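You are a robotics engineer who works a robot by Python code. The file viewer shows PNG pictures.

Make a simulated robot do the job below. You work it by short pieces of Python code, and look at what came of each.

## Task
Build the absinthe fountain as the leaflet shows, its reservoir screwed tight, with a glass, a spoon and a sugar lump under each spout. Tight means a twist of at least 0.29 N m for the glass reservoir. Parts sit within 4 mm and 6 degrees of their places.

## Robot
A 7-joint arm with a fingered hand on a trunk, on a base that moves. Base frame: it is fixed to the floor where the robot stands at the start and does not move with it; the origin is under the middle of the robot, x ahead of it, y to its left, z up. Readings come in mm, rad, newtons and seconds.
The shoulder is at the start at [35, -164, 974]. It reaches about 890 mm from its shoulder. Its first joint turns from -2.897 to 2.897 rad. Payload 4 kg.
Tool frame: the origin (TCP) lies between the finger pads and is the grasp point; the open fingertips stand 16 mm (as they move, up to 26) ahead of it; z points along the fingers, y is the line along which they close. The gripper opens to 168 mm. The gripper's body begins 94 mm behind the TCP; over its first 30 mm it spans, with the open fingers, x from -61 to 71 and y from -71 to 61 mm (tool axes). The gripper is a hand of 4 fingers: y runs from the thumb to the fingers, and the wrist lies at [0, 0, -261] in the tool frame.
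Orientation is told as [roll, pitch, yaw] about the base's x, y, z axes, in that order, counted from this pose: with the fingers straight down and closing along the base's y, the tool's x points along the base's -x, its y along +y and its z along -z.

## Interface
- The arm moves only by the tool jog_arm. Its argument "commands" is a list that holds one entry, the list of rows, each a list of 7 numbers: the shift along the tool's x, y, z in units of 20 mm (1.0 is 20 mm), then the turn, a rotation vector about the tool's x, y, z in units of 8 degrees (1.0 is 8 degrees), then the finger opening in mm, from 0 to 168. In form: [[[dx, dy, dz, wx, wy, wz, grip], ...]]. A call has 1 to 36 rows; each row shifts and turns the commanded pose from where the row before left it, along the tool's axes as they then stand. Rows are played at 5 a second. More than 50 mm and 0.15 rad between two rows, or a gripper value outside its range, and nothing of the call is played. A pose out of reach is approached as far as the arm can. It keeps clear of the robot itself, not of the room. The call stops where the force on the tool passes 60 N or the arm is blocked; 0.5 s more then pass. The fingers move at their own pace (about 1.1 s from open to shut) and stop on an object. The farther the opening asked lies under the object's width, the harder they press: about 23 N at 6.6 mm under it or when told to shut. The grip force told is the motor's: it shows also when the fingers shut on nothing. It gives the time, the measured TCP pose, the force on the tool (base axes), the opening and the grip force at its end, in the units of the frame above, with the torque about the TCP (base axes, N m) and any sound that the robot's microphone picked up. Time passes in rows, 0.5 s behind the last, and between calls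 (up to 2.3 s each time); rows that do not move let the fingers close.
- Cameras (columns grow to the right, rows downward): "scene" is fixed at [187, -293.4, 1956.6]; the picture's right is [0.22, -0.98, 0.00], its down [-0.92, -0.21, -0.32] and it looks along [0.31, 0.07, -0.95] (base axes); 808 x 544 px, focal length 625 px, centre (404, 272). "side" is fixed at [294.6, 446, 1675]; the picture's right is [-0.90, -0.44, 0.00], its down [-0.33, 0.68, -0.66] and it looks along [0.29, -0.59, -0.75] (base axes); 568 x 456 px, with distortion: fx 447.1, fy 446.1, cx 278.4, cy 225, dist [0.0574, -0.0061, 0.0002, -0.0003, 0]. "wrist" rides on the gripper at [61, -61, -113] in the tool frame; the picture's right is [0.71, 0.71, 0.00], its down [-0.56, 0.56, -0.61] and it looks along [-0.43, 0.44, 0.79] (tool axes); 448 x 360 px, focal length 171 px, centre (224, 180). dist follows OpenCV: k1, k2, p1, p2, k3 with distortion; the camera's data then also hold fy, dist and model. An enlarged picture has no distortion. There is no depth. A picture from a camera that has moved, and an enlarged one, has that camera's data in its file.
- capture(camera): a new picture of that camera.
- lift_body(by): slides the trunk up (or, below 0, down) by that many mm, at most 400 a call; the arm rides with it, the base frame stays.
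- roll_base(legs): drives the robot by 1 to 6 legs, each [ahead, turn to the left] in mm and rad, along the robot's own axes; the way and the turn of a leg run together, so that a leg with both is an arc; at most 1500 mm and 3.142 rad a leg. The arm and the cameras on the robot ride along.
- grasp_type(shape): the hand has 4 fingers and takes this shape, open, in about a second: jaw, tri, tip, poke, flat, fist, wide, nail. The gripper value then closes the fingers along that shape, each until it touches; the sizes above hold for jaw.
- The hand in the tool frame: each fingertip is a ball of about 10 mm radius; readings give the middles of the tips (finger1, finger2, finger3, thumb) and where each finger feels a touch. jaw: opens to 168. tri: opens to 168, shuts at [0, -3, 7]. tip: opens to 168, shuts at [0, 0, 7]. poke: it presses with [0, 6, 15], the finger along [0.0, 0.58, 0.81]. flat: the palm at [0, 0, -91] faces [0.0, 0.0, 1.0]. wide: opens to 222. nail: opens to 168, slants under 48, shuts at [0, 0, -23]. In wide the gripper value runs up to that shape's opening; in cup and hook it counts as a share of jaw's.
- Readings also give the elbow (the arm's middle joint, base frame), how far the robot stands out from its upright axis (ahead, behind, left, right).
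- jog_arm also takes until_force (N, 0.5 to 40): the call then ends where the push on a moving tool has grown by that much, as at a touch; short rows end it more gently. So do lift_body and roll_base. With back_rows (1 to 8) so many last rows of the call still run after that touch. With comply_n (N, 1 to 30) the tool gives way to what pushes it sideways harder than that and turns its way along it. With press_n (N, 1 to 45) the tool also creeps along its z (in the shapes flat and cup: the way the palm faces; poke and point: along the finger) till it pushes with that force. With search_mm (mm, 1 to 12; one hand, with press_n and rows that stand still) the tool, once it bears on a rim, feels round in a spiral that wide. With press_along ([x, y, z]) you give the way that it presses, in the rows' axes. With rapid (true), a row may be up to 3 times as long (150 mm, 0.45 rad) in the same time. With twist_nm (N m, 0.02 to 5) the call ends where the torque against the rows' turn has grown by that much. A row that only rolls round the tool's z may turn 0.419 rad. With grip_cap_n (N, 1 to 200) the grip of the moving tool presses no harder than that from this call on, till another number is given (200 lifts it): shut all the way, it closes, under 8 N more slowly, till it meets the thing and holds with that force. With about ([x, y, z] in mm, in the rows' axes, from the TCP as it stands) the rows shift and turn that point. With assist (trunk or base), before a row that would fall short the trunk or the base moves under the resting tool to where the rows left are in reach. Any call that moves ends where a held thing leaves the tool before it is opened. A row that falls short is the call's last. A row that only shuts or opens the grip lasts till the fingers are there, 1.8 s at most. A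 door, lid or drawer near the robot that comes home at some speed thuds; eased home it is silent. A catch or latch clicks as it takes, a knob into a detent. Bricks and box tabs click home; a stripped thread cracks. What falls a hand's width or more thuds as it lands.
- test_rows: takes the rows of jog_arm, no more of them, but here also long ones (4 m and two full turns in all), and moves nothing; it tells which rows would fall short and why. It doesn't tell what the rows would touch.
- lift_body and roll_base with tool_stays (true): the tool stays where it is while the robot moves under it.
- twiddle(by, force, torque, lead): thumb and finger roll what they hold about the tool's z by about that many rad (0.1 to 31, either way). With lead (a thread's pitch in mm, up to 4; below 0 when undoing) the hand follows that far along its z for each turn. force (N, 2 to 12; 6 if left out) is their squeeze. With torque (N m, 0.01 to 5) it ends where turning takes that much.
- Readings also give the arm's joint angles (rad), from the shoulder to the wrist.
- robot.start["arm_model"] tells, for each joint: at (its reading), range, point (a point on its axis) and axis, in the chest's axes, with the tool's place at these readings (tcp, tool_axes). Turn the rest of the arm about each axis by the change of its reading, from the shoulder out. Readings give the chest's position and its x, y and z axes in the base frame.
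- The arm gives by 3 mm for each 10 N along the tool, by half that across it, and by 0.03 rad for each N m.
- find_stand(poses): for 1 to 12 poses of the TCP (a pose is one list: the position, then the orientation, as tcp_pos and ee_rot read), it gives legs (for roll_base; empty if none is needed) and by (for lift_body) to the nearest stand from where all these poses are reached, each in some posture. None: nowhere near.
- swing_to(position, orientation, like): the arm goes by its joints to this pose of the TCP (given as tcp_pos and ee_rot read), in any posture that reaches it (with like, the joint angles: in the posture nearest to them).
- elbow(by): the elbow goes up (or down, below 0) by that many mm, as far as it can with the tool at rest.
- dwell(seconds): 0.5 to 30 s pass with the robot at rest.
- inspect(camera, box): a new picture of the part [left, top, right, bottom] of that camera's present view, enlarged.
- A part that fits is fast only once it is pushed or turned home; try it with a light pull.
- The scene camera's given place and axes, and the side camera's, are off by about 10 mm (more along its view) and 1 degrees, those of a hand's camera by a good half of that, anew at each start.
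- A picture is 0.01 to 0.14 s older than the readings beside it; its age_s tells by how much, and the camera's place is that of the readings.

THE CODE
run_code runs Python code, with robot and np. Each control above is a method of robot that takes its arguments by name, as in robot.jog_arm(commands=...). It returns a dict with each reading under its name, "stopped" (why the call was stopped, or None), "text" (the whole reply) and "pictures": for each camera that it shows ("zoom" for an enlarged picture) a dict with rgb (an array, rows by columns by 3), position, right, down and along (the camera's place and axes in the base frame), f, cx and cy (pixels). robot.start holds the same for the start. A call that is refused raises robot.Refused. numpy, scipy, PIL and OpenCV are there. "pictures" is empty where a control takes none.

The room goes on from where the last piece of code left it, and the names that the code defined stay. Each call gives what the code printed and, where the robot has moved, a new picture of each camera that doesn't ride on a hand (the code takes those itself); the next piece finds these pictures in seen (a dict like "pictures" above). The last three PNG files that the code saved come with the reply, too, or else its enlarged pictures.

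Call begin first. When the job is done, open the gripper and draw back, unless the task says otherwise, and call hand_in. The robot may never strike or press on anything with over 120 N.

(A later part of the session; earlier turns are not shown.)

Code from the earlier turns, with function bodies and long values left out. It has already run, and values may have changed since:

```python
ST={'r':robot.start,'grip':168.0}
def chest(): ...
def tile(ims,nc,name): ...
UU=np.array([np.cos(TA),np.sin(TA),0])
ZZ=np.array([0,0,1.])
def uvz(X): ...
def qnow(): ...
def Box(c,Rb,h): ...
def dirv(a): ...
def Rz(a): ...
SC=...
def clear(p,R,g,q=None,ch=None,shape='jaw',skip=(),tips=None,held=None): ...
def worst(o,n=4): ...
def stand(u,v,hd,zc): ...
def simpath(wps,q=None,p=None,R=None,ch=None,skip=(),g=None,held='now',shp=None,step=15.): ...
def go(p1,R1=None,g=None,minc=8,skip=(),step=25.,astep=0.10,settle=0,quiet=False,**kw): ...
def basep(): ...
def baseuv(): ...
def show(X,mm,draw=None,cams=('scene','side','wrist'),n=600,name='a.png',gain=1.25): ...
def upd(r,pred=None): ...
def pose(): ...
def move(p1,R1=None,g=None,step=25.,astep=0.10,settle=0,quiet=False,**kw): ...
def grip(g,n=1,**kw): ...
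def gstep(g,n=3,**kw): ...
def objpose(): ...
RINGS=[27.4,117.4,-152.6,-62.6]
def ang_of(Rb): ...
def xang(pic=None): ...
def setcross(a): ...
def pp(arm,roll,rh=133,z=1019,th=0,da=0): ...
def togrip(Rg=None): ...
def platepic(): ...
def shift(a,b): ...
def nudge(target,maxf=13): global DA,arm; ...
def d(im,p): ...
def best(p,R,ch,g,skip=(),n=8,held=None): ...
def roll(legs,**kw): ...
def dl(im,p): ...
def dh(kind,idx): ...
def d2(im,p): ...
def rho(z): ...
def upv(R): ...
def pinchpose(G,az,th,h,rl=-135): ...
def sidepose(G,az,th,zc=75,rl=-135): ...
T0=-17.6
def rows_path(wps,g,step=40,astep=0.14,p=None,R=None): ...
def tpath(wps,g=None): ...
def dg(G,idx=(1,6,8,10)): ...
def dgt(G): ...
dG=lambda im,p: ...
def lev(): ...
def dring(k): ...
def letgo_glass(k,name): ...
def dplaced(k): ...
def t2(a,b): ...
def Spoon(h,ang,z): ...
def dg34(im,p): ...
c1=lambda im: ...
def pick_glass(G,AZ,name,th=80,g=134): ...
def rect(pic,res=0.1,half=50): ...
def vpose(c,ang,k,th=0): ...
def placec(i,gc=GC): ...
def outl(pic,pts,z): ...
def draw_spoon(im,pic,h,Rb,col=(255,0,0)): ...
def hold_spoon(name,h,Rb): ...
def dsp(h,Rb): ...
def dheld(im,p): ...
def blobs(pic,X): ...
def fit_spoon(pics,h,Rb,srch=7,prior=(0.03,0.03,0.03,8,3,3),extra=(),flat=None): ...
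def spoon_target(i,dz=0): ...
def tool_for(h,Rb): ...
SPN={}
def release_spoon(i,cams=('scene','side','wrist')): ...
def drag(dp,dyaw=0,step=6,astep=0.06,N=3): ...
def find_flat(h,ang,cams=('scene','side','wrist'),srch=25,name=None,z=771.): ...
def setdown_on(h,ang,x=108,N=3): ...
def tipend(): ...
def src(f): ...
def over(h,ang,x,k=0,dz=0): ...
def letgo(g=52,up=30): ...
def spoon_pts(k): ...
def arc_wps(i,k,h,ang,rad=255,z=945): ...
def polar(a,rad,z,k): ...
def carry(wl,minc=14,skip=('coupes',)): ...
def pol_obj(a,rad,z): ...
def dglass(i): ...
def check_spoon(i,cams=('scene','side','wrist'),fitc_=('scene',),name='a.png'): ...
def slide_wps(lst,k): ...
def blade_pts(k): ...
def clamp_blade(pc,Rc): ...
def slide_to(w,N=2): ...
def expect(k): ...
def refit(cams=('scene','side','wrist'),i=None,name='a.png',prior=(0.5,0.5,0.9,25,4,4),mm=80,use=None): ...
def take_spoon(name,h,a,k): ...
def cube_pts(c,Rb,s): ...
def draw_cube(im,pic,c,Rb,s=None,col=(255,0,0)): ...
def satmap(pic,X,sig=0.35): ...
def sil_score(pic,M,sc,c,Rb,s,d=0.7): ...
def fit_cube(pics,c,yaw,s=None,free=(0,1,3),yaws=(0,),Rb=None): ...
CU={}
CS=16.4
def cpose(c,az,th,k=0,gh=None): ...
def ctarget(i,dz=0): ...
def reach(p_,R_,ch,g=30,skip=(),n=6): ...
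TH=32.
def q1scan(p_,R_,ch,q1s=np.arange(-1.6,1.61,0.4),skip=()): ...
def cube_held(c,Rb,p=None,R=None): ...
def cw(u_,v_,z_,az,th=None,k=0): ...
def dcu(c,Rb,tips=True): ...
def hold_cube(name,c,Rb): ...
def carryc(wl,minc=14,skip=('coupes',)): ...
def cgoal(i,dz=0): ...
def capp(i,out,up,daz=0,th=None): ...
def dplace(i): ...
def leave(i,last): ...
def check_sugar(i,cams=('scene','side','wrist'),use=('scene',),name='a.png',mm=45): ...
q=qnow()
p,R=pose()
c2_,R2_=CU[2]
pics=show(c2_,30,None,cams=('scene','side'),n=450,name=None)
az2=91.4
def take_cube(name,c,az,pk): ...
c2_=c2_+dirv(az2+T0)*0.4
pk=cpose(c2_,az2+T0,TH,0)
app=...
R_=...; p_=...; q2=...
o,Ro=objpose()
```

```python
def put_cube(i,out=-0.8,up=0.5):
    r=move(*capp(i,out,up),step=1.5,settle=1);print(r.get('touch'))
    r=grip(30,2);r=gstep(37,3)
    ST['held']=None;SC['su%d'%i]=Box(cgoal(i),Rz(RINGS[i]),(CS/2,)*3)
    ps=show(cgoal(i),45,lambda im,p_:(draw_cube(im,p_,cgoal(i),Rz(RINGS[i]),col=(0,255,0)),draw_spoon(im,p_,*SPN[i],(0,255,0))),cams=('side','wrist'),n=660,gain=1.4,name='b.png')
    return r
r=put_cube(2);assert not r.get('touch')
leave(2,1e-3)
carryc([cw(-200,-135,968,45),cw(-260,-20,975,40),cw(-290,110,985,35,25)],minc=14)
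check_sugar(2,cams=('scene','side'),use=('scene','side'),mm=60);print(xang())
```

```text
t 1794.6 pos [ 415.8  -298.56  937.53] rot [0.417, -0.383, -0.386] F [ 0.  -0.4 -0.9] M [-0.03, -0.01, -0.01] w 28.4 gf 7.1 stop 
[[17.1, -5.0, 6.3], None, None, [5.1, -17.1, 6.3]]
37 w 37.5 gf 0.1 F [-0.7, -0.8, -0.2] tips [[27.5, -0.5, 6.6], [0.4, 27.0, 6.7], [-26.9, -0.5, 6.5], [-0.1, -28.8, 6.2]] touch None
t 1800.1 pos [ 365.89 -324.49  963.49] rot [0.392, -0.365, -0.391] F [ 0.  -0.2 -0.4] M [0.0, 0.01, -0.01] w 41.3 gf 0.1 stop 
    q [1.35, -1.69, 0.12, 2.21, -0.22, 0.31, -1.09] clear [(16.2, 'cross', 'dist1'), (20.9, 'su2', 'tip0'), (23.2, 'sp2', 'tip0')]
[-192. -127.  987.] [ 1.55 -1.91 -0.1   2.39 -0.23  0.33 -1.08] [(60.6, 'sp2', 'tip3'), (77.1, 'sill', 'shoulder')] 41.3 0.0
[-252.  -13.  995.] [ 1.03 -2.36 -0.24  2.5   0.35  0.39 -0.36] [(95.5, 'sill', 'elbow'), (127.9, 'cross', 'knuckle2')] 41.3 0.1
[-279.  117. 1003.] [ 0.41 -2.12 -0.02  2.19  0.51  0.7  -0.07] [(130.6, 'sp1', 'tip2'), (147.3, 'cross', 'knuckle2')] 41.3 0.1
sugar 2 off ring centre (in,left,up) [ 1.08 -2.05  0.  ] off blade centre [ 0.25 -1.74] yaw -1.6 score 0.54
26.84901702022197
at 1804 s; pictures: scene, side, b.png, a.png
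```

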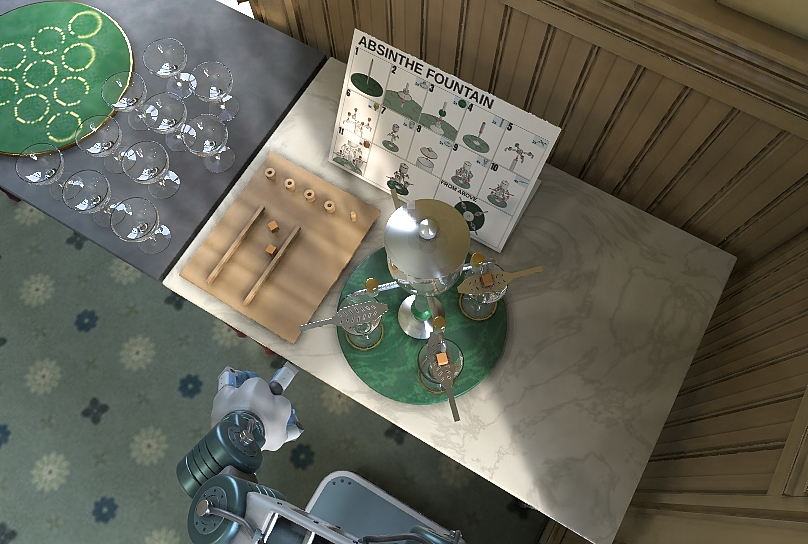

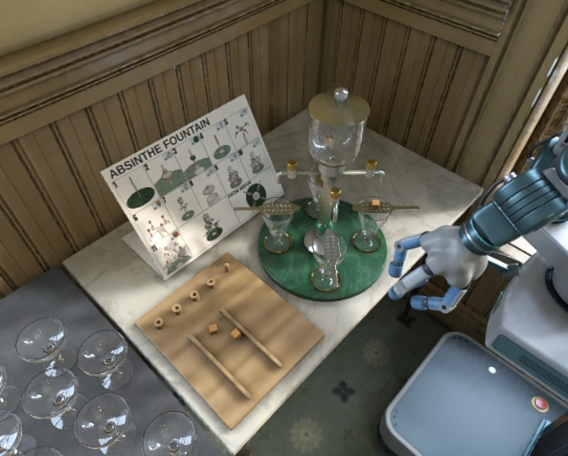

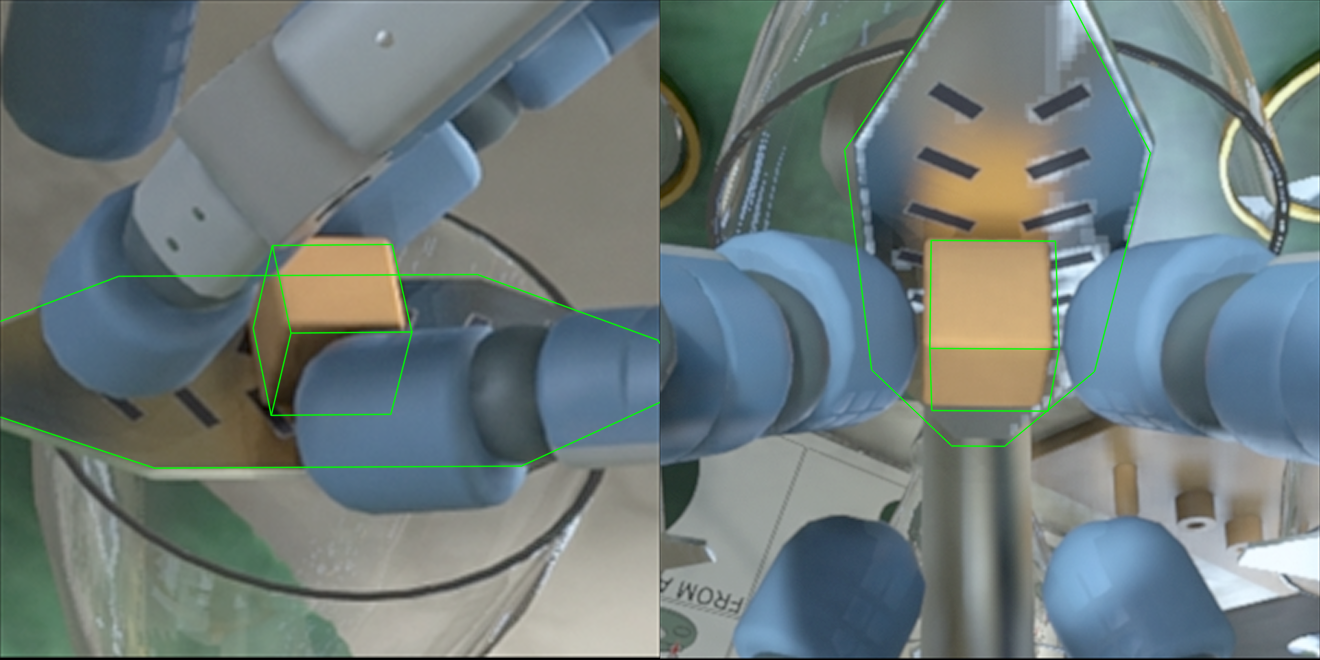

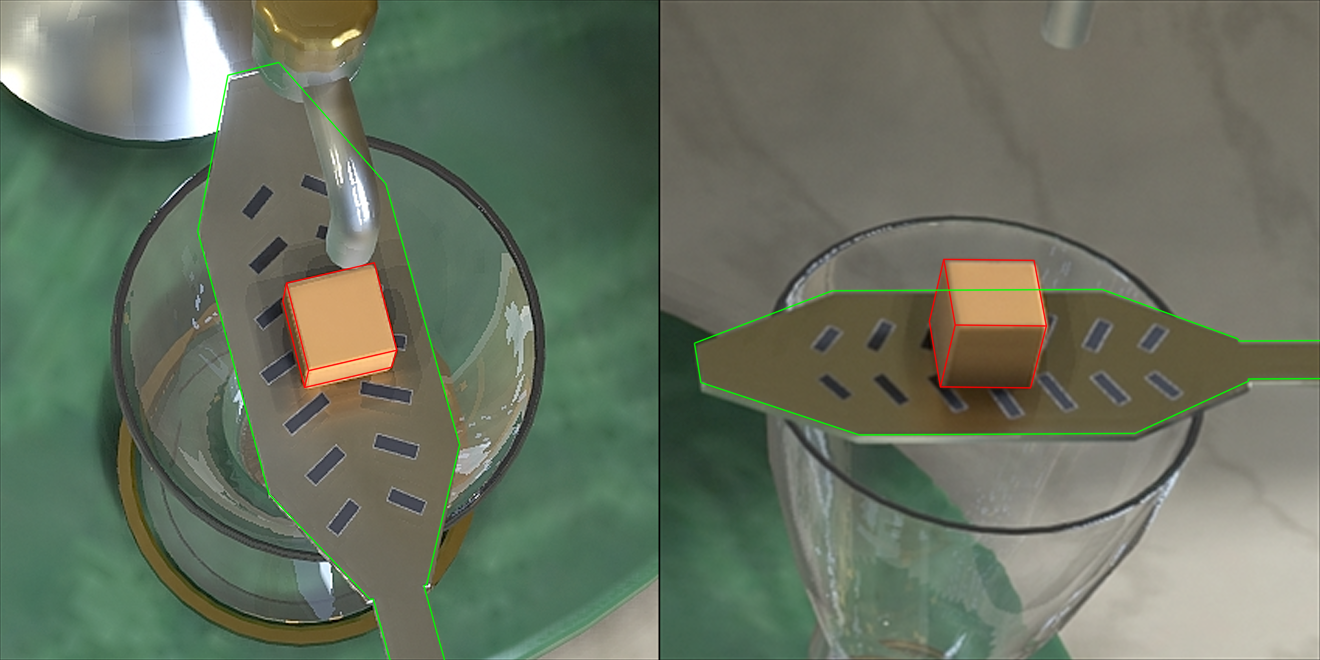

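```python
az0=-117.7;az1=-88.7
for (u_,v_) in [(-465,300),(-465,400)]:
    ch=stand(u_,v_,-17.6,1107);print('STAND',u_,v_)
    for nm,(p_,R_) in [('pick0',cpose(CU[0][0],az0+T0,TH,0)),('F',capp(0,0,0)),('F out',capp(0,58,22,14,30)),('pick1',cpose(CU[1][0],az1+T0,TH,0)),('L',capp(1,0,0))]:
        print(nm,worst(clear(p_,R_,39,skip=('tray','table','coupes','cu0','sp0','gF','sp1','gL')),3))
        for o in q1scan(p_,R_,ch,q1s=np.arange(-1.2,1.61,0.4),skip=('coupes',)): print('   ',o)
```

```text
STAND -465 300
pick0 [(3.6, 'rail1', 'dist3'), (6.3, 'cu1', 'tip2'), (10.8, 'rail2', 'tip1')]
    ([-1.2, 1.05, 0.97, 1.6, 0.67, 0.81, 0.98], (92, 'cp0'))
    ([-0.8, 0.55, 0.83, 1.9, 0.55, 0.73, 1.21], (92, 'cp0'))
    ([-0.4, -0.02, 0.78, 2.02, 0.46, 0.75, 1.44], (94, 'cp0'))
    ([0.0, -0.59, 0.79, 1.96, 0.4, 0.85, 1.62], (96, 'cp0'))
    ([0.4, -1.1, 0.89, 1.72, 0.39, 1.02, 1.69], (77, 'sp1'))
    ([0.8, -1.56, 1.08, 1.32, 0.53, 1.23, 1.57], (84, 'sp1'))
F [(12.4, 'cross', 'palm'), (21.4, 'key0', 'palm'), (61.3, 'tube', 'tip2')]
    ([-0.4, 0.68, 0.95, 1.08, 1.26, 1.06, 0.15], (118, 'lid'))
    ([0.0, 0.15, 0.74, 1.47, 1.04, 1.05, 0.52], (113, 'sp1'))
    ([0.4, -0.4, 0.74, 1.47, 1.07, 1.13, 0.63], (77, 'sp1'))
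F out [(17.7, 'cross', 'dist2'), (41.1, 'key0', 'knuckle2'), (94.8, 'res', 'knuckle2')]
    ([-0.4, 0.56, 0.84, 1.18, 1.15, 1.04, 0.12], (150, 'cp1'))
    ([0.0, 0.03, 0.69, 1.44, 1.04, 1.04, 0.39], (113, 'sp1'))
    ([0.4, -0.53, 0.74, 1.36, 1.16, 1.13, 0.41], (77, 'sp1'))
pick1 [(1.8, 'cu1', 'tip0'), (5.8, 'rail2', 'tip3'), (20.2, 'rail1', 'knuckle0')]
    ([-1.2, 1.05, 0.74, 2.15, 0.58, 0.28, 0.76], (111, 'cp1'))
    ([-0.8, 0.49, 0.67, 2.37, 0.55, 0.23, 0.98], (109, 'cp1'))
    ([-0.4, -0.17, 0.64, 2.46, 0.5, 0.31, 1.24], (109, 'cp1'))
    ([0.0, -0.79, 0.66, 2.37, 0.44, 0.48, 1.42], (109, 'cp1'))
    ([0.4, -1.31, 0.73, 2.15, 0.44, 0.67, 1.46], (77, 'sp1'))
    ([0.8, -1.73, 0.85, 1.84, 0.51, 0.84, 1.37], (84, 'sp1'))
    ([1.2, -2.1, 1.03, 1.45, 0.68, 1.0, 1.15], (109, 'cp1'))
L [(12.9, 'cross', 'palm'), (22.0, 'key1', 'palm'), (62.0, 'tube', 'tip2')]
    ([-1.2, 2.25, 0.31, 2.1, -0.14, 0.19, -0.99], (132, 'key1'))
    ([-0.8, 1.98, 0.14, 2.35, -0.21, 0.13, -1.1], (130, 'lid'))
    ([1.6, -1.91, 0.06, 2.48, 0.51, 0.28, 0.08], (120, 'lid'))
STAND -465 400
pick0 [(3.6, 'rail1', 'dist3'), (6.3, 'cu1', 'tip2'), (10.8, 'rail2', 'tip1')]
    ([-1.2, 1.28, 0.99, 1.55, 0.7, 0.71, 0.75], (92, 'cp0'))
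    ([-0.8, 0.82, 0.84, 1.89, 0.61, 0.59, 0.96], (92, 'cp0'))
    ([-0.4, 0.26, 0.76, 2.09, 0.54, 0.57, 1.18], (91, 'cp1'))
    ([0.0, -0.33, 0.74, 2.12, 0.47, 0.65, 1.38], (94, 'cp0'))
    ([0.4, -0.89, 0.79, 1.97, 0.44, 0.8, 1.5], (95, 'cp0'))
    ([0.8, -1.37, 0.92, 1.67, 0.49, 0.99, 1.49], (94, 'cp0'))
    ([1.2, -1.81, 1.16, 1.19, 0.76, 1.21, 1.21], (93, 'cp0'))
F [(12.4, 'cross', 'palm'), (21.4, 'key0', 'palm'), (61.3, 'tube', 'tip2')]
    ([0.0, 0.36, 0.96, 1.05, 1.24, 1.04, 0.09], (119, 'lid'))
    ([0.4, -0.18, 0.87, 1.23, 1.18, 1.07, 0.3], (116, 'lid'))
F out [(17.7, 'cross', 'dist2'), (41.1, 'key0', 'knuckle2'), (94.8, 'res', 'knuckle2')]
    ([0.0, 0.25, 0.82, 1.21, 1.09, 1.0, 0.11], (120, 'cp1'))
    ([0.4, -0.3, 0.79, 1.26, 1.13, 1.05, 0.21], (147, 'sp1'))
pick1 [(1.8, 'cu1', 'tip0'), (5.8, 'rail2', 'tip3'), (20.2, 'rail1', 'knuckle0')]
    ([-1.2, 1.38, 0.76, 2.09, 0.55, 0.14, 0.46], (114, 'cp1'))
    ([-0.8, 0.88, 0.68, 2.36, 0.56, 0.04, 0.64], (97, 'cp1'))
    ([-0.4, 0.24, 0.64, 2.53, 0.55, 0.04, 0.92], (91, 'cp1'))
    ([0.0, -0.46, 0.63, 2.55, 0.51, 0.19, 1.18], (109, 'cp1'))
    ([0.4, -1.06, 0.65, 2.41, 0.48, 0.39, 1.31], (109, 'cp1'))
    ([0.8, -1.53, 0.73, 2.15, 0.5, 0.58, 1.28], (109, 'cp1'))
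    ([1.2, -1.92, 0.86, 1.83, 0.58, 0.74, 1.14], (109, 'cp1'))
    ([1.6, -2.26, 1.03, 1.47, 0.72, 0.87, 0.91], (110, 'cp1'))
L [(12.9, 'cross', 'palm'), (22.0, 'key1', 'palm'), (62.0, 'tube', 'tip2')]
    ([-0.8, 2.1, 0.42, 1.93, -0.27, 0.28, -1.15], (97, 'cp1'))
    ([-0.4, 1.78, 0.23, 2.22, -0.31, 0.2, -1.24], (91, 'cp1'))
    ([0.0, 1.38, 0.03, 2.49, -0.3, 0.13, -1.26], (120, 'cp1'))
    ([1.6, -1.44, 0.06, 2.46, 0.32, 0.14, -0.28], (126, 'lid'))
at 1804 s; pictures: none, as the robot has not moved
```

```python
roll([(-100,0)]);roll([(0,-12)]);roll([(-330,0)])
u0,v0,h0=baseuv();al=np.degrees(np.arctan2(290-v0,-620-u0))
roll([(0,al+T0-h0)]);roll([(np.hypot(290-v0,-620-u0),0)]);roll([(0,T0-basep()[1])])
print(uvz(pose()[0]),qnow().round(2))
for k in (0,1):
    c,Rb=CU[k];pics=show(c,30,None,cams=('scene','side'),n=450,name=None);c2,R2,s2,sc=fit_cube(pics,c,0,CS,Rb=Rb);print(k,uvz(c).round(1),uvz(c2).round(1),(ang_of(R2)-T0)%90,sc)
pk=cpose(CU[0][0],az0+T0,TH,0);print(worst(clear(*pk,39,skip=('tray','table','coupes','cu0')),6))
```

```text
base [-679.3 -162.8  -17.2] stop None
base [-681.1 -160.3  -29.5] stop None
base [-1005.1   -98.7   -29.4] stop None
base [-1002.8   -94.1    27.8] stop None
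base [-614.8  293.    27. ] stop None
base [-614.8  295.2  -17.4] stop None
[-312.38  570.08 1001.9 ] [ 0.41 -2.11 -0.02  2.19  0.51  0.69 -0.07]
0 [ 11.6 358.6 778.6] [ 11.7 358.7 778.6] 63.31802769744456 0.45
1 [-33.3 332.6 778.6] [-33.8 331.8 778.6] 3.19690847835996 0.42
[(3.6, 'rail1', 'dist3'), (6.3, 'cu1', 'tip2'), (10.8, 'rail2', 'tip1'), (13.9, 'cp0', 'cam'), (22.7, 'sock1', 'knuckle0'), (43.1, 'sock2', 'knuckle0')]
at 1817 s; pictures: scene, side, 2707_zoom.png, 2708_zoom.png, 2709_zoom.png
```

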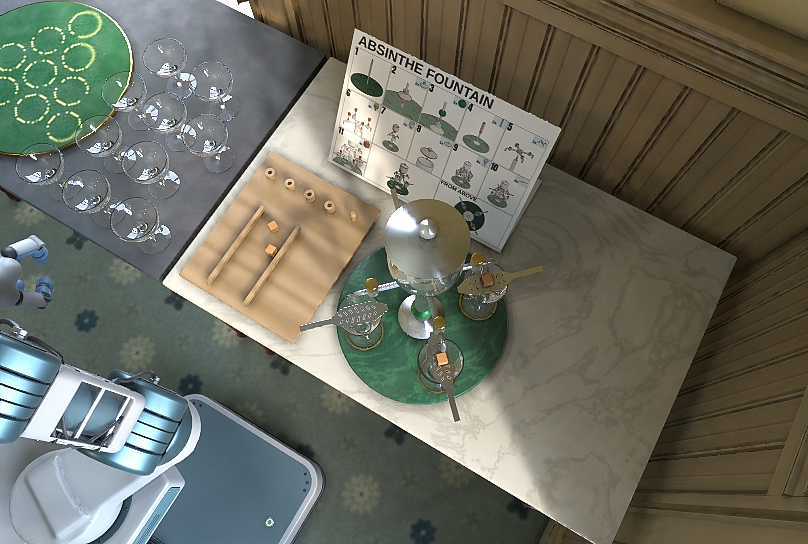

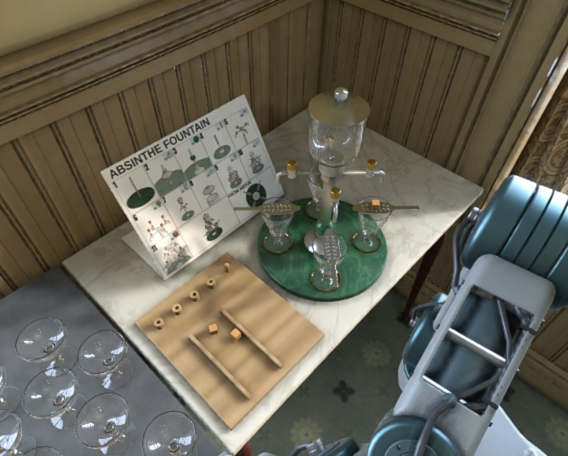

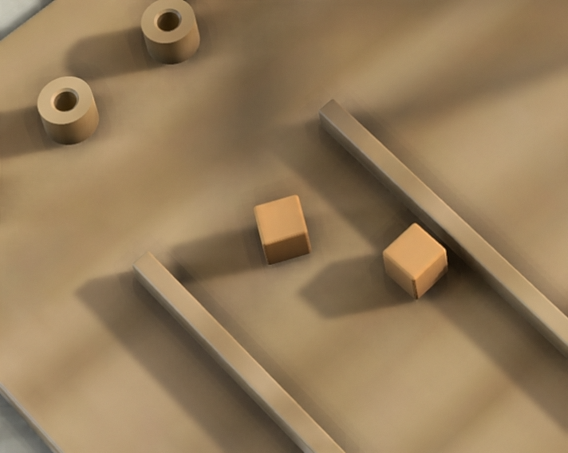

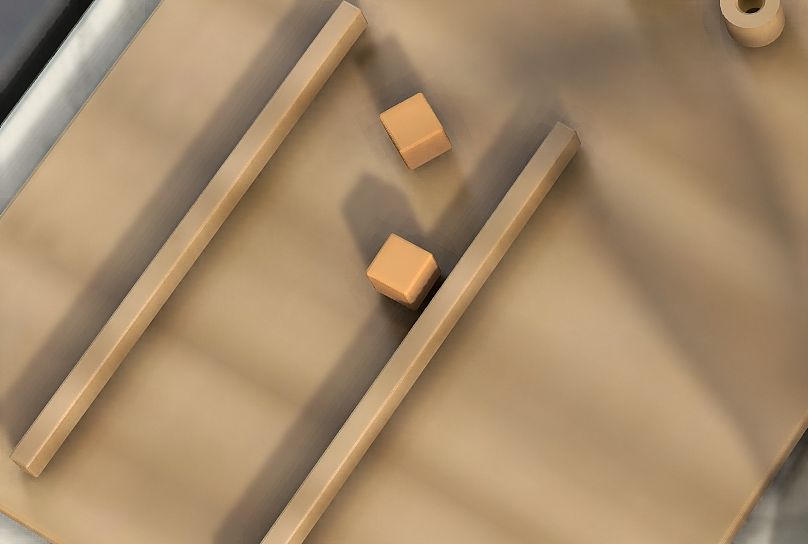

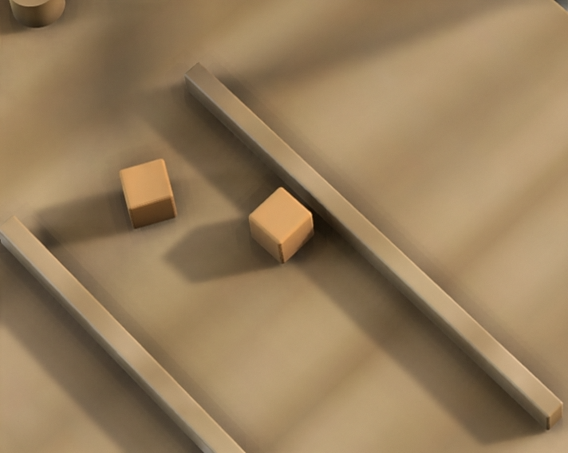

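```python
az0=62.8;c0=CU[0][0];pk=cpose(c0,az0+T0,TH,0)
pre=[cw(-200,450,990,45),cw(-30,370,930,az0),(pk[0]+ZZ*60,pk[1]),(pk[0]+ZZ*22,pk[1]),pk]
q2=qnow();p_,R_=pose()
for x_ in pre:
    q2,e,mn=simpath([x_],q2,p_,R_,g=39,skip=('tray','table','cu0'));p_,R_=x_;print(q2.round(2),round(e,2),worst(mn,4))
print(tpath(pre))
car=[(pk[0]+ZZ*70,pk[1]),cw(-20,350,950,40),cw(-40,330,960,0),cw(-40,310,960,-45),cw(-40,300,960,-85)]
hd_=cube_held(c0,Rz(az0+T0),*pk)
for x_ in car:
    q2,e,mn=simpath([x_],q2,p_,R_,g=28,skip=('tray','table','cu0'),held=hd_);p_,R_=x_;print(q2.round(2),round(e,2),worst(mn,3))
print(tpath(pre+car))
```

```text
[ 0.76 -1.69 -0.22  2.4   0.08  0.4  -0.7 ] 0.0 [(100.3, 'coupes', 'tip0'), (140.7, 'cp1', 'tip0'), (195.3, 'sp1', 'link1'), (204.5, 'rail1', 'tip3')]
[ 0.87 -1.03  0.41  1.89 -0.49  0.44 -1.42] 0.0 [(103.1, 'coupes', 'tip0'), (124.4, 'sp1', 'cam'), (124.6, 'cp1', 'tip0'), (137.1, 'cu1', 'tip3')]
[ 0.83 -0.93  0.72  1.75 -0.48  0.3  -1.55] 0.0 [(51.9, 'cu1', 'tip0'), (55.8, 'rail2', 'tip3'), (57.4, 'rail1', 'tip0'), (79.9, 'sock2', 'tip3')]
[ 0.82 -0.92  0.82  1.74 -0.47  0.23 -1.59] 0.0 [(18.9, 'cu1', 'tip0'), (21.5, 'rail2', 'tip3'), (28.8, 'rail1', 'tip0'), (56.7, 'sock1', 'tip2')]
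[ 0.81 -0.92  0.89  1.72 -0.47  0.19 -1.61] 0.0 [(3.1, 'cu1', 'dist0'), (4.4, 'rail2', 'dist3'), (10.7, 'rail1', 'tip1'), (46.5, 'sock1', 'tip2')]
('every row is in reach', 7)
[ 0.83 -0.93  0.7   1.75 -0.49  0.32 -1.53] 0.0 [(16.2, 'cu1', 'dist0'), (19.3, 'rail2', 'dist3'), (23.2, 'rail1', 'tip1')]
[ 0.85 -1.09  0.26  2.02 -0.25  0.35 -1.09] 0.0 [(71.5, 'cu1', 'held'), (77.0, 'rail2', 'held'), (77.6, 'rail1', 'held')]
[ 0.67 -1.26  0.08  2.21  0.32  0.35 -0.39] 0.0 [(141.4, 'sp1', 'cam'), (156.1, 'cu1', 'held'), (157.7, 'coupes', 'tip1')]
[ 0.44 -1.17  0.24  2.04  0.74  0.67  0.2 ] 0.0 [(154.5, 'sp1', 'knuckle3'), (160.8, 'coupes', 'cam'), (165.0, 'cu1', 'held')]
[ 0.25 -0.9   0.49  1.7   1.04  1.02  0.45] 0.0 [(142.3, 'coupes', 'cam'), (154.5, 'sp1', 'tip2'), (158.3, 'gL', 'tip2')]
('every row is in reach', 15)
at 1817 s; pictures: scene, side
```

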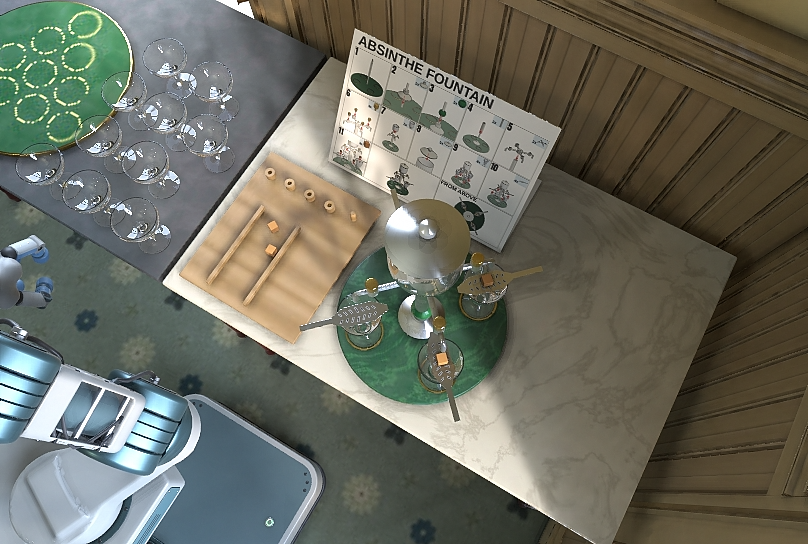

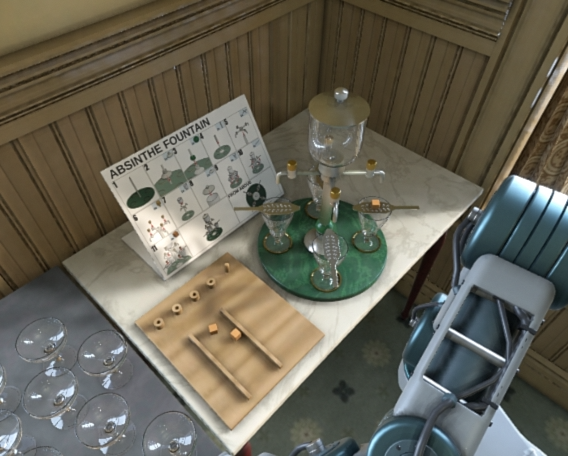

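```python
carryc(pre[:3],minc=15);go(*pre[3],g=39,minc=5,step=12)
ps=show(c0+ZZ*8,50,dcu(c0,Rz(az0+T0)),n=660)
```

```text
[-193.  458. 1009.] [ 0.75 -1.67 -0.22  2.42  0.07  0.39 -0.7 ] [(141.1, 'cp1', 'tip0'), (206.7, 'rail1', 'tip3')] 41.3 0.1
[-25. 380. 951.] [ 0.92 -1.08  0.44  1.85 -0.49  0.45 -1.41] [(125.7, 'sp1', 'cam'), (139.7, 'cu0', 'tip3')] 41.3 0.1
[ 16. 368. 858.] [ 0.86 -0.96  0.74  1.72 -0.48  0.31 -1.54] [(46.3, 'cu0', 'tip3'), (54.2, 'cu1', 'tip0')] 41.3 0.1
t 1824.7 pos [634.48  95.95 819.87] rot [0.411, -0.384, -0.076] F [ 0.4  0.3 -0.7] M [-0.01, 0.0, -0.05] w 39.1 gf 0.0 stop 
    q [0.84, -0.96, 0.84, 1.71, -0.47, 0.23, -1.58] clear [(10.2, 'cu0', 'tip0'), (18.9, 'cu1', 'tip0'), (21.5, 'rail2', 'tip3')]
at 1825 s; pictures: scene, side, a.png
```

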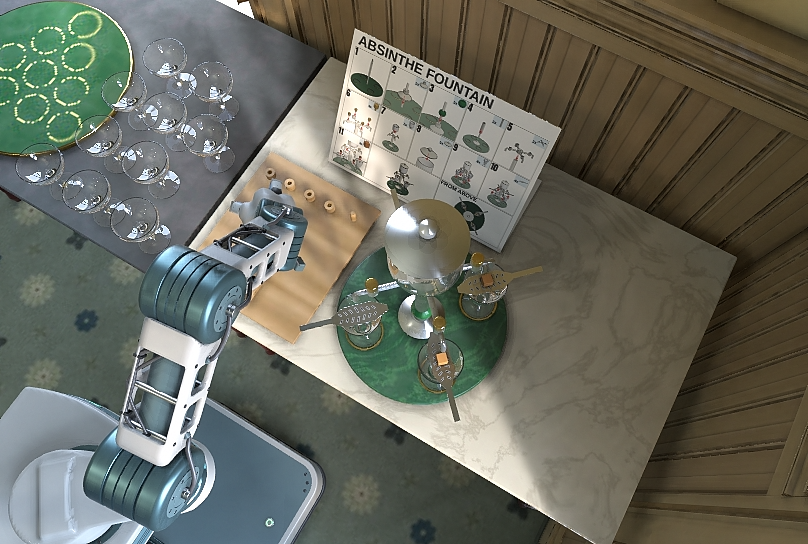

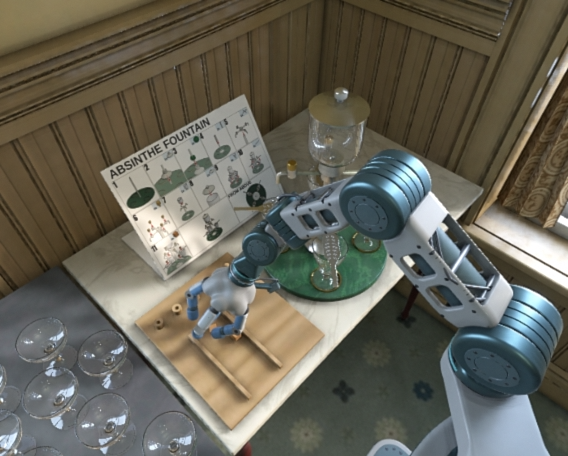

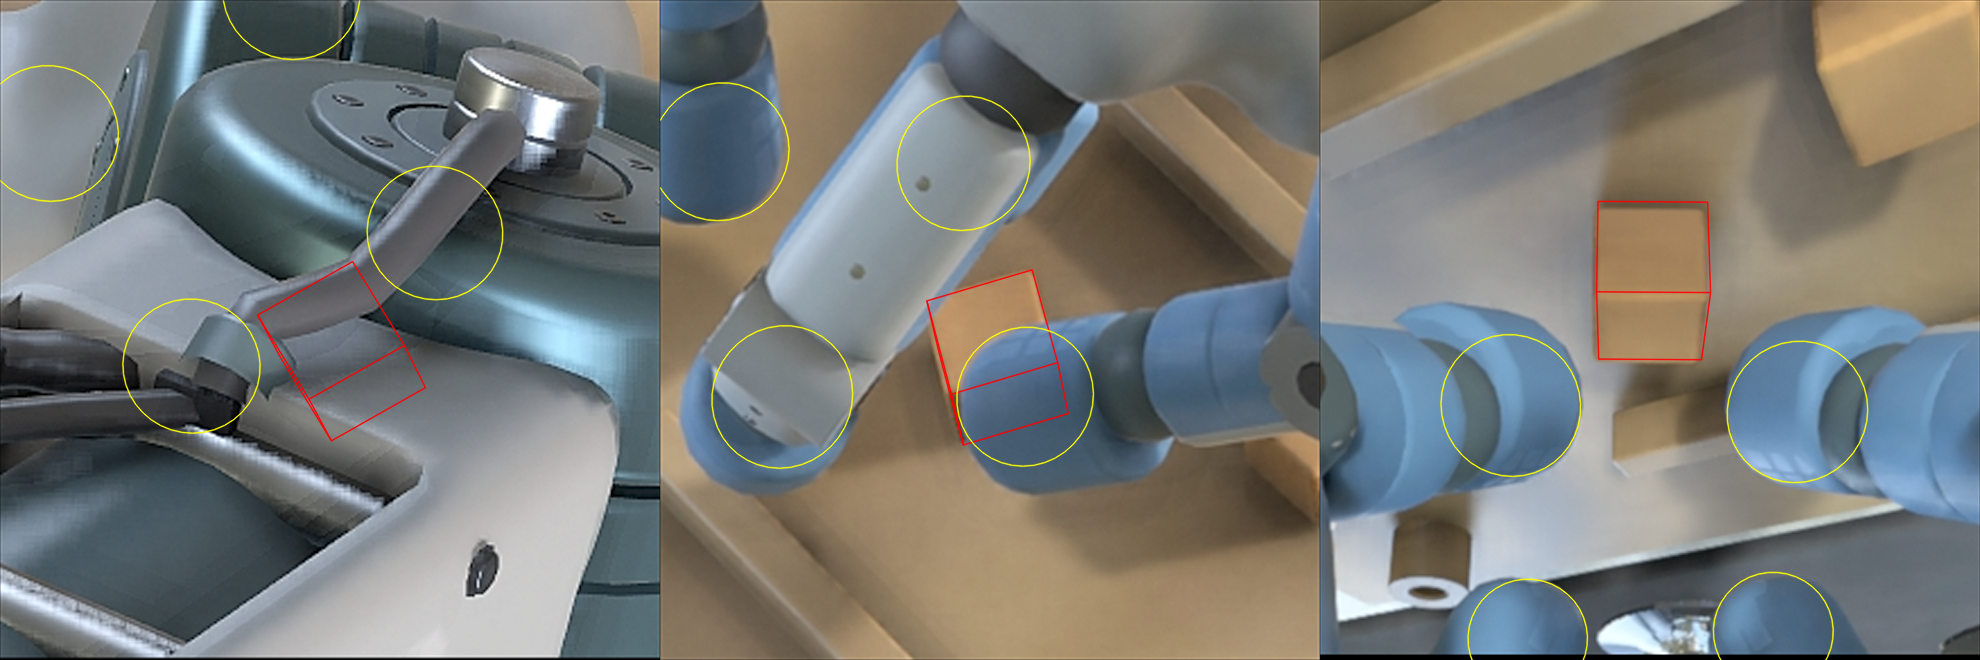

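```python
c0=c0+dirv(az0+T0)*0.4;pk=cpose(c0,az0+T0,TH,0)
take_cube('cu0',c0,az0,pk)
carryc([cw(-20,350,950,40),cw(-50,330,960,0),cw(-70,300,960,-45),cw(-80,270,960,-85)],minc=20)
q=qnow();p,R=pose();u0,v0,h0=baseuv();du=-463-u0
for f_ in (0.33,0.66,1): print(worst(clear(p+UU*du*f_,R,28,q,stand(u0+du*f_,v0,h0,chest()[0][2]),held=ST['held']),3))
```

```text
t 1826.6 pos [634.9   95.56 798.97] rot [0.415, -0.381, -0.077] F [-0.3 -0.2 -1. ] M [0.0, -0.01, -0.01] w 39.1 gf 0.0 stop 
None
21 w 27.6 gf 6.8 F [-1.3, 0.1, 0.2] tips [[21.7, -0.3, 5.5], [0.5, 13.4, 2.8], [-14.1, 0.1, 2.3], [0.1, -21.8, 6.1]] touch [[17.2, -4.2, 6.4], None, None, [4.7, -17.1, 6.1]]
t 1831.5 pos [634.86  95.37 869.06] rot [0.414, -0.384, -0.077] F [0.4 0.5 0.1] M [0.02, -0.02, 0.02] w 27.5 gf 7.3 stop 
[[17.0, -4.7, 6.3], None, None, [5.0, -17.7, 5.4]] [[21.7, -0.3, 5.5], [0.5, 13.4, 2.8], [-14.1, 0.1, 2.3], [0.1, -21.8, 6.1]]
[-11. 358. 970.] [ 0.86 -1.11  0.26  2.02 -0.24  0.33 -1.09] [(138.2, 'sp1', 'cam'), (154.1, 'cu1', 'held')] 27.7 7.1
[-39. 330. 980.] [ 0.71 -1.32  0.07  2.22  0.32  0.35 -0.37] [(150.3, 'sp1', 'knuckle3'), (164.3, 'cu1', 'held')] 27.8 7.3
[-62. 292. 980.] [ 0.49 -1.27  0.17  2.14  0.74  0.67  0.26] [(145.1, 'sp1', 'tip3'), (155.4, 'gL', 'tip2')] 27.8 6.9
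[-79. 259. 980.] [ 0.42 -1.1   0.38  1.87  0.97  1.    0.57] [(113.4, 'sp1', 'tip2'), (131.0, 'gL', 'tip2')] 27.8 6.9
[(134.3, 'gL', 'tip2'), (138.7, 'sp1', 'tip2'), (145.3, 'cross', 'knuckle2')]
[(108.3, 'sp1', 'link1'), (137.6, 'gF', 'tip1'), (143.4, 'sp0', 'tip1')]
[(69.6, 'sp1', 'link1'), (117.2, 'sp0', 'tip1'), (129.9, 'gL', 'link1')]
at 1839 s; pictures: scene, side, a.png
```

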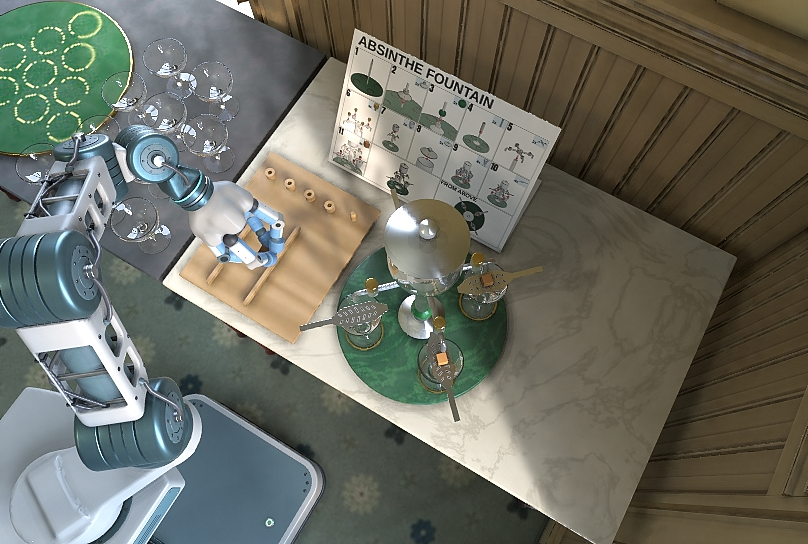

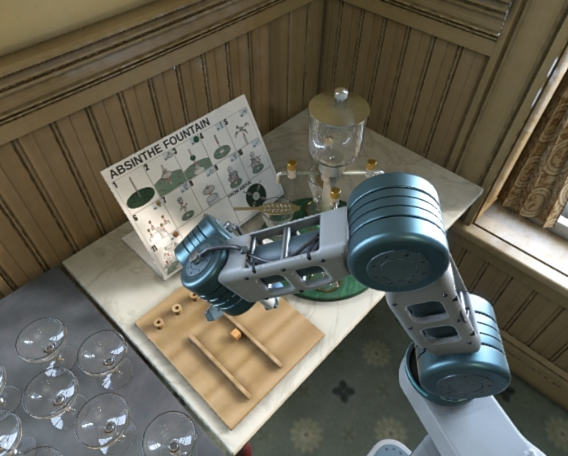

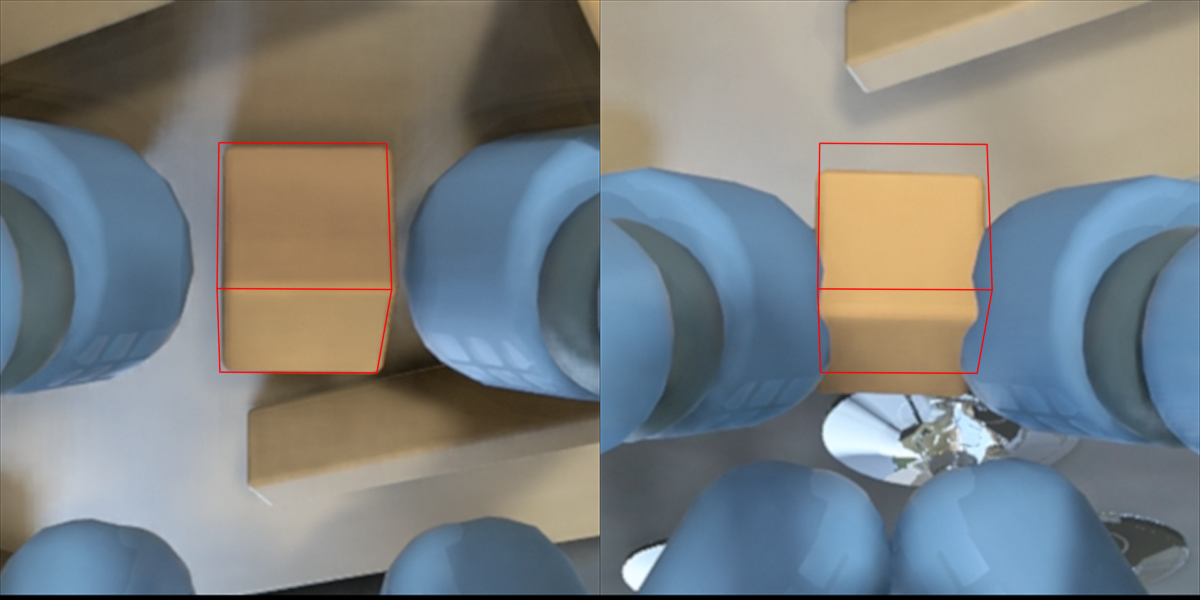

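```python
roll([(du,0)]);print(uvz(pose()[0]),qnow().round(2),ST['r'].get('touch'))
app=[cw(90,185,952,-108),capp(0,58,22,14,30),capp(0,22,13,4,31),capp(0,1,5),capp(0,-0.5,0.5)]
q2=qnow();p_,R_=pose()
for x_ in app:
    q2,e,mn=simpath([x_],q2,p_,R_,g=28);p_,R_=x_;print(q2.round(2),round(e,2),worst(mn,5),mn['leaflet'])
print(tpath(app))
```

```text
base [-463.2  293.8  -17.5] stop None
[ 71.59 259.66 979.75] [ 0.42 -1.1   0.38  1.88  0.97  1.    0.57] [[17.6, -4.8, 6.8], None, None, [5.1, -17.1, 6.2]]
[ 0.45 -0.83  0.54  1.66  1.07  1.09  0.55] 0.0 [(57.5, 'sp0', 'tip0'), (58.4, 'cross', 'tip1'), (65.4, 'gF', 'tip1'), (67.9, 'sp1', 'link1'), (86.0, 'key0', 'knuckle1')] (141.2, 'knuckle0')
[ 0.39 -0.54  0.73  1.36  1.18  1.14  0.39] 0.0 [(18.6, 'cross', 'dist2'), (21.9, 'sp0', 'held'), (25.9, 'gF', 'held'), (42.4, 'key0', 'knuckle2'), (67.9, 'sp1', 'link1')] (102.8, 'knuckle0')
[ 0.44 -0.53  0.75  1.38  1.2   1.18  0.5 ] 0.0 [(13.0, 'sp0', 'held'), (14.2, 'cross', 'dist2'), (15.0, 'gF', 'held'), (31.2, 'key0', 'knuckle2'), (68.1, 'sp1', 'link1')] (107.6, 'knuckle0')
[ 0.48 -0.54  0.76  1.41  1.18  1.18  0.56] 0.0 [(5.1, 'sp0', 'held'), (7.1, 'gF', 'held'), (16.7, 'cross', 'palm'), (22.5, 'key0', 'palm'), (64.7, 'tube', 'tip2')] (108.5, 'cam')
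[ 0.5  -0.56  0.76  1.42  1.15  1.18  0.6 ] 0.0 [(0.6, 'sp0', 'held'), (2.6, 'gF', 'held'), (12.4, 'cross', 'palm'), (20.9, 'key0', 'palm'), (63.3, 'tube', 'tip2')] (107.8, 'cam')
('every row is in reach', 5)
at 1841 s; pictures: scene, side
```

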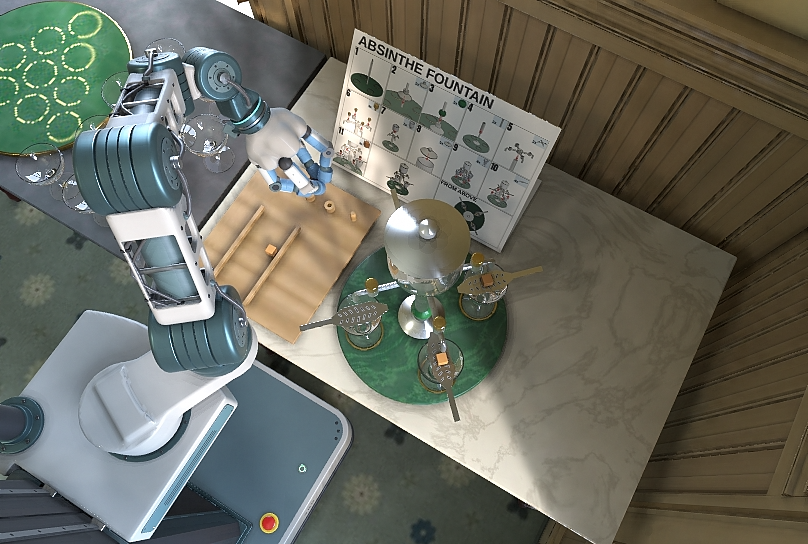

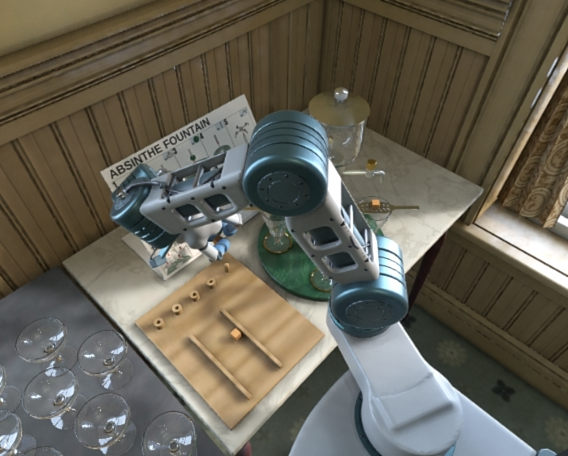

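```python
r=upd(robot.elbow(by=25));print(qnow().round(2),r.get('touch'))
carryc(app[:1],minc=20);carryc(app[1:3],minc=10)
go(*app[3],minc=3,step=6,astep=0.04)
o,Ro=objpose();ps=show(o+ZZ*15,60,dplace(0),n=660,gain=1.4);print(ST['r'].get('touch'),ST['r']['fingertips'])
```

```text
[ 0.23 -0.86  0.3   2.    0.91  0.95  0.58] [[17.1, -5.5, 5.5], None, None, [5.5, -17.2, 6.3]]
[ 87. 174. 972.] [ 0.29 -0.62  0.48  1.75  1.01  1.04  0.57] [(57.2, 'sp0', 'tip0'), (58.3, 'cross', 'tip1')] 27.8 6.9
[117. 112. 958.] [ 0.29 -0.4   0.69  1.43  1.11  1.11  0.44] [(18.7, 'cross', 'dist2'), (21.6, 'sp0', 'held')] 27.8 6.7
[ 90.  88. 949.] [ 0.32 -0.36  0.71  1.44  1.13  1.14  0.52] [(12.8, 'sp0', 'held'), (14.8, 'gF', 'held')] 27.8 6.6
t 1847.3 pos [ 600.41 -202.74  942.18] rot [0.408, -0.382, 2.755] F [-0.4  0.7 -0.7] M [-0.01, -0.01, -0.01] w 27.8 gf 7.1 stop 
    q [0.36, -0.36, 0.7, 1.48, 1.09, 1.14, 0.6] clear [(5.1, 'sp0', 'held'), (7.1, 'gF', 'held'), (16.7, 'cross', 'palm')]
[[16.6, -5.2, 5.7], None, None, [5.6, -17.4, 6.1]] [[21.7, -0.3, 5.5], [0.5, 13.4, 2.8], [-14.1, 0.1, 2.3], [0.1, -21.8, 6.1]]
at 1847 s; pictures: scene, side, a.png
```

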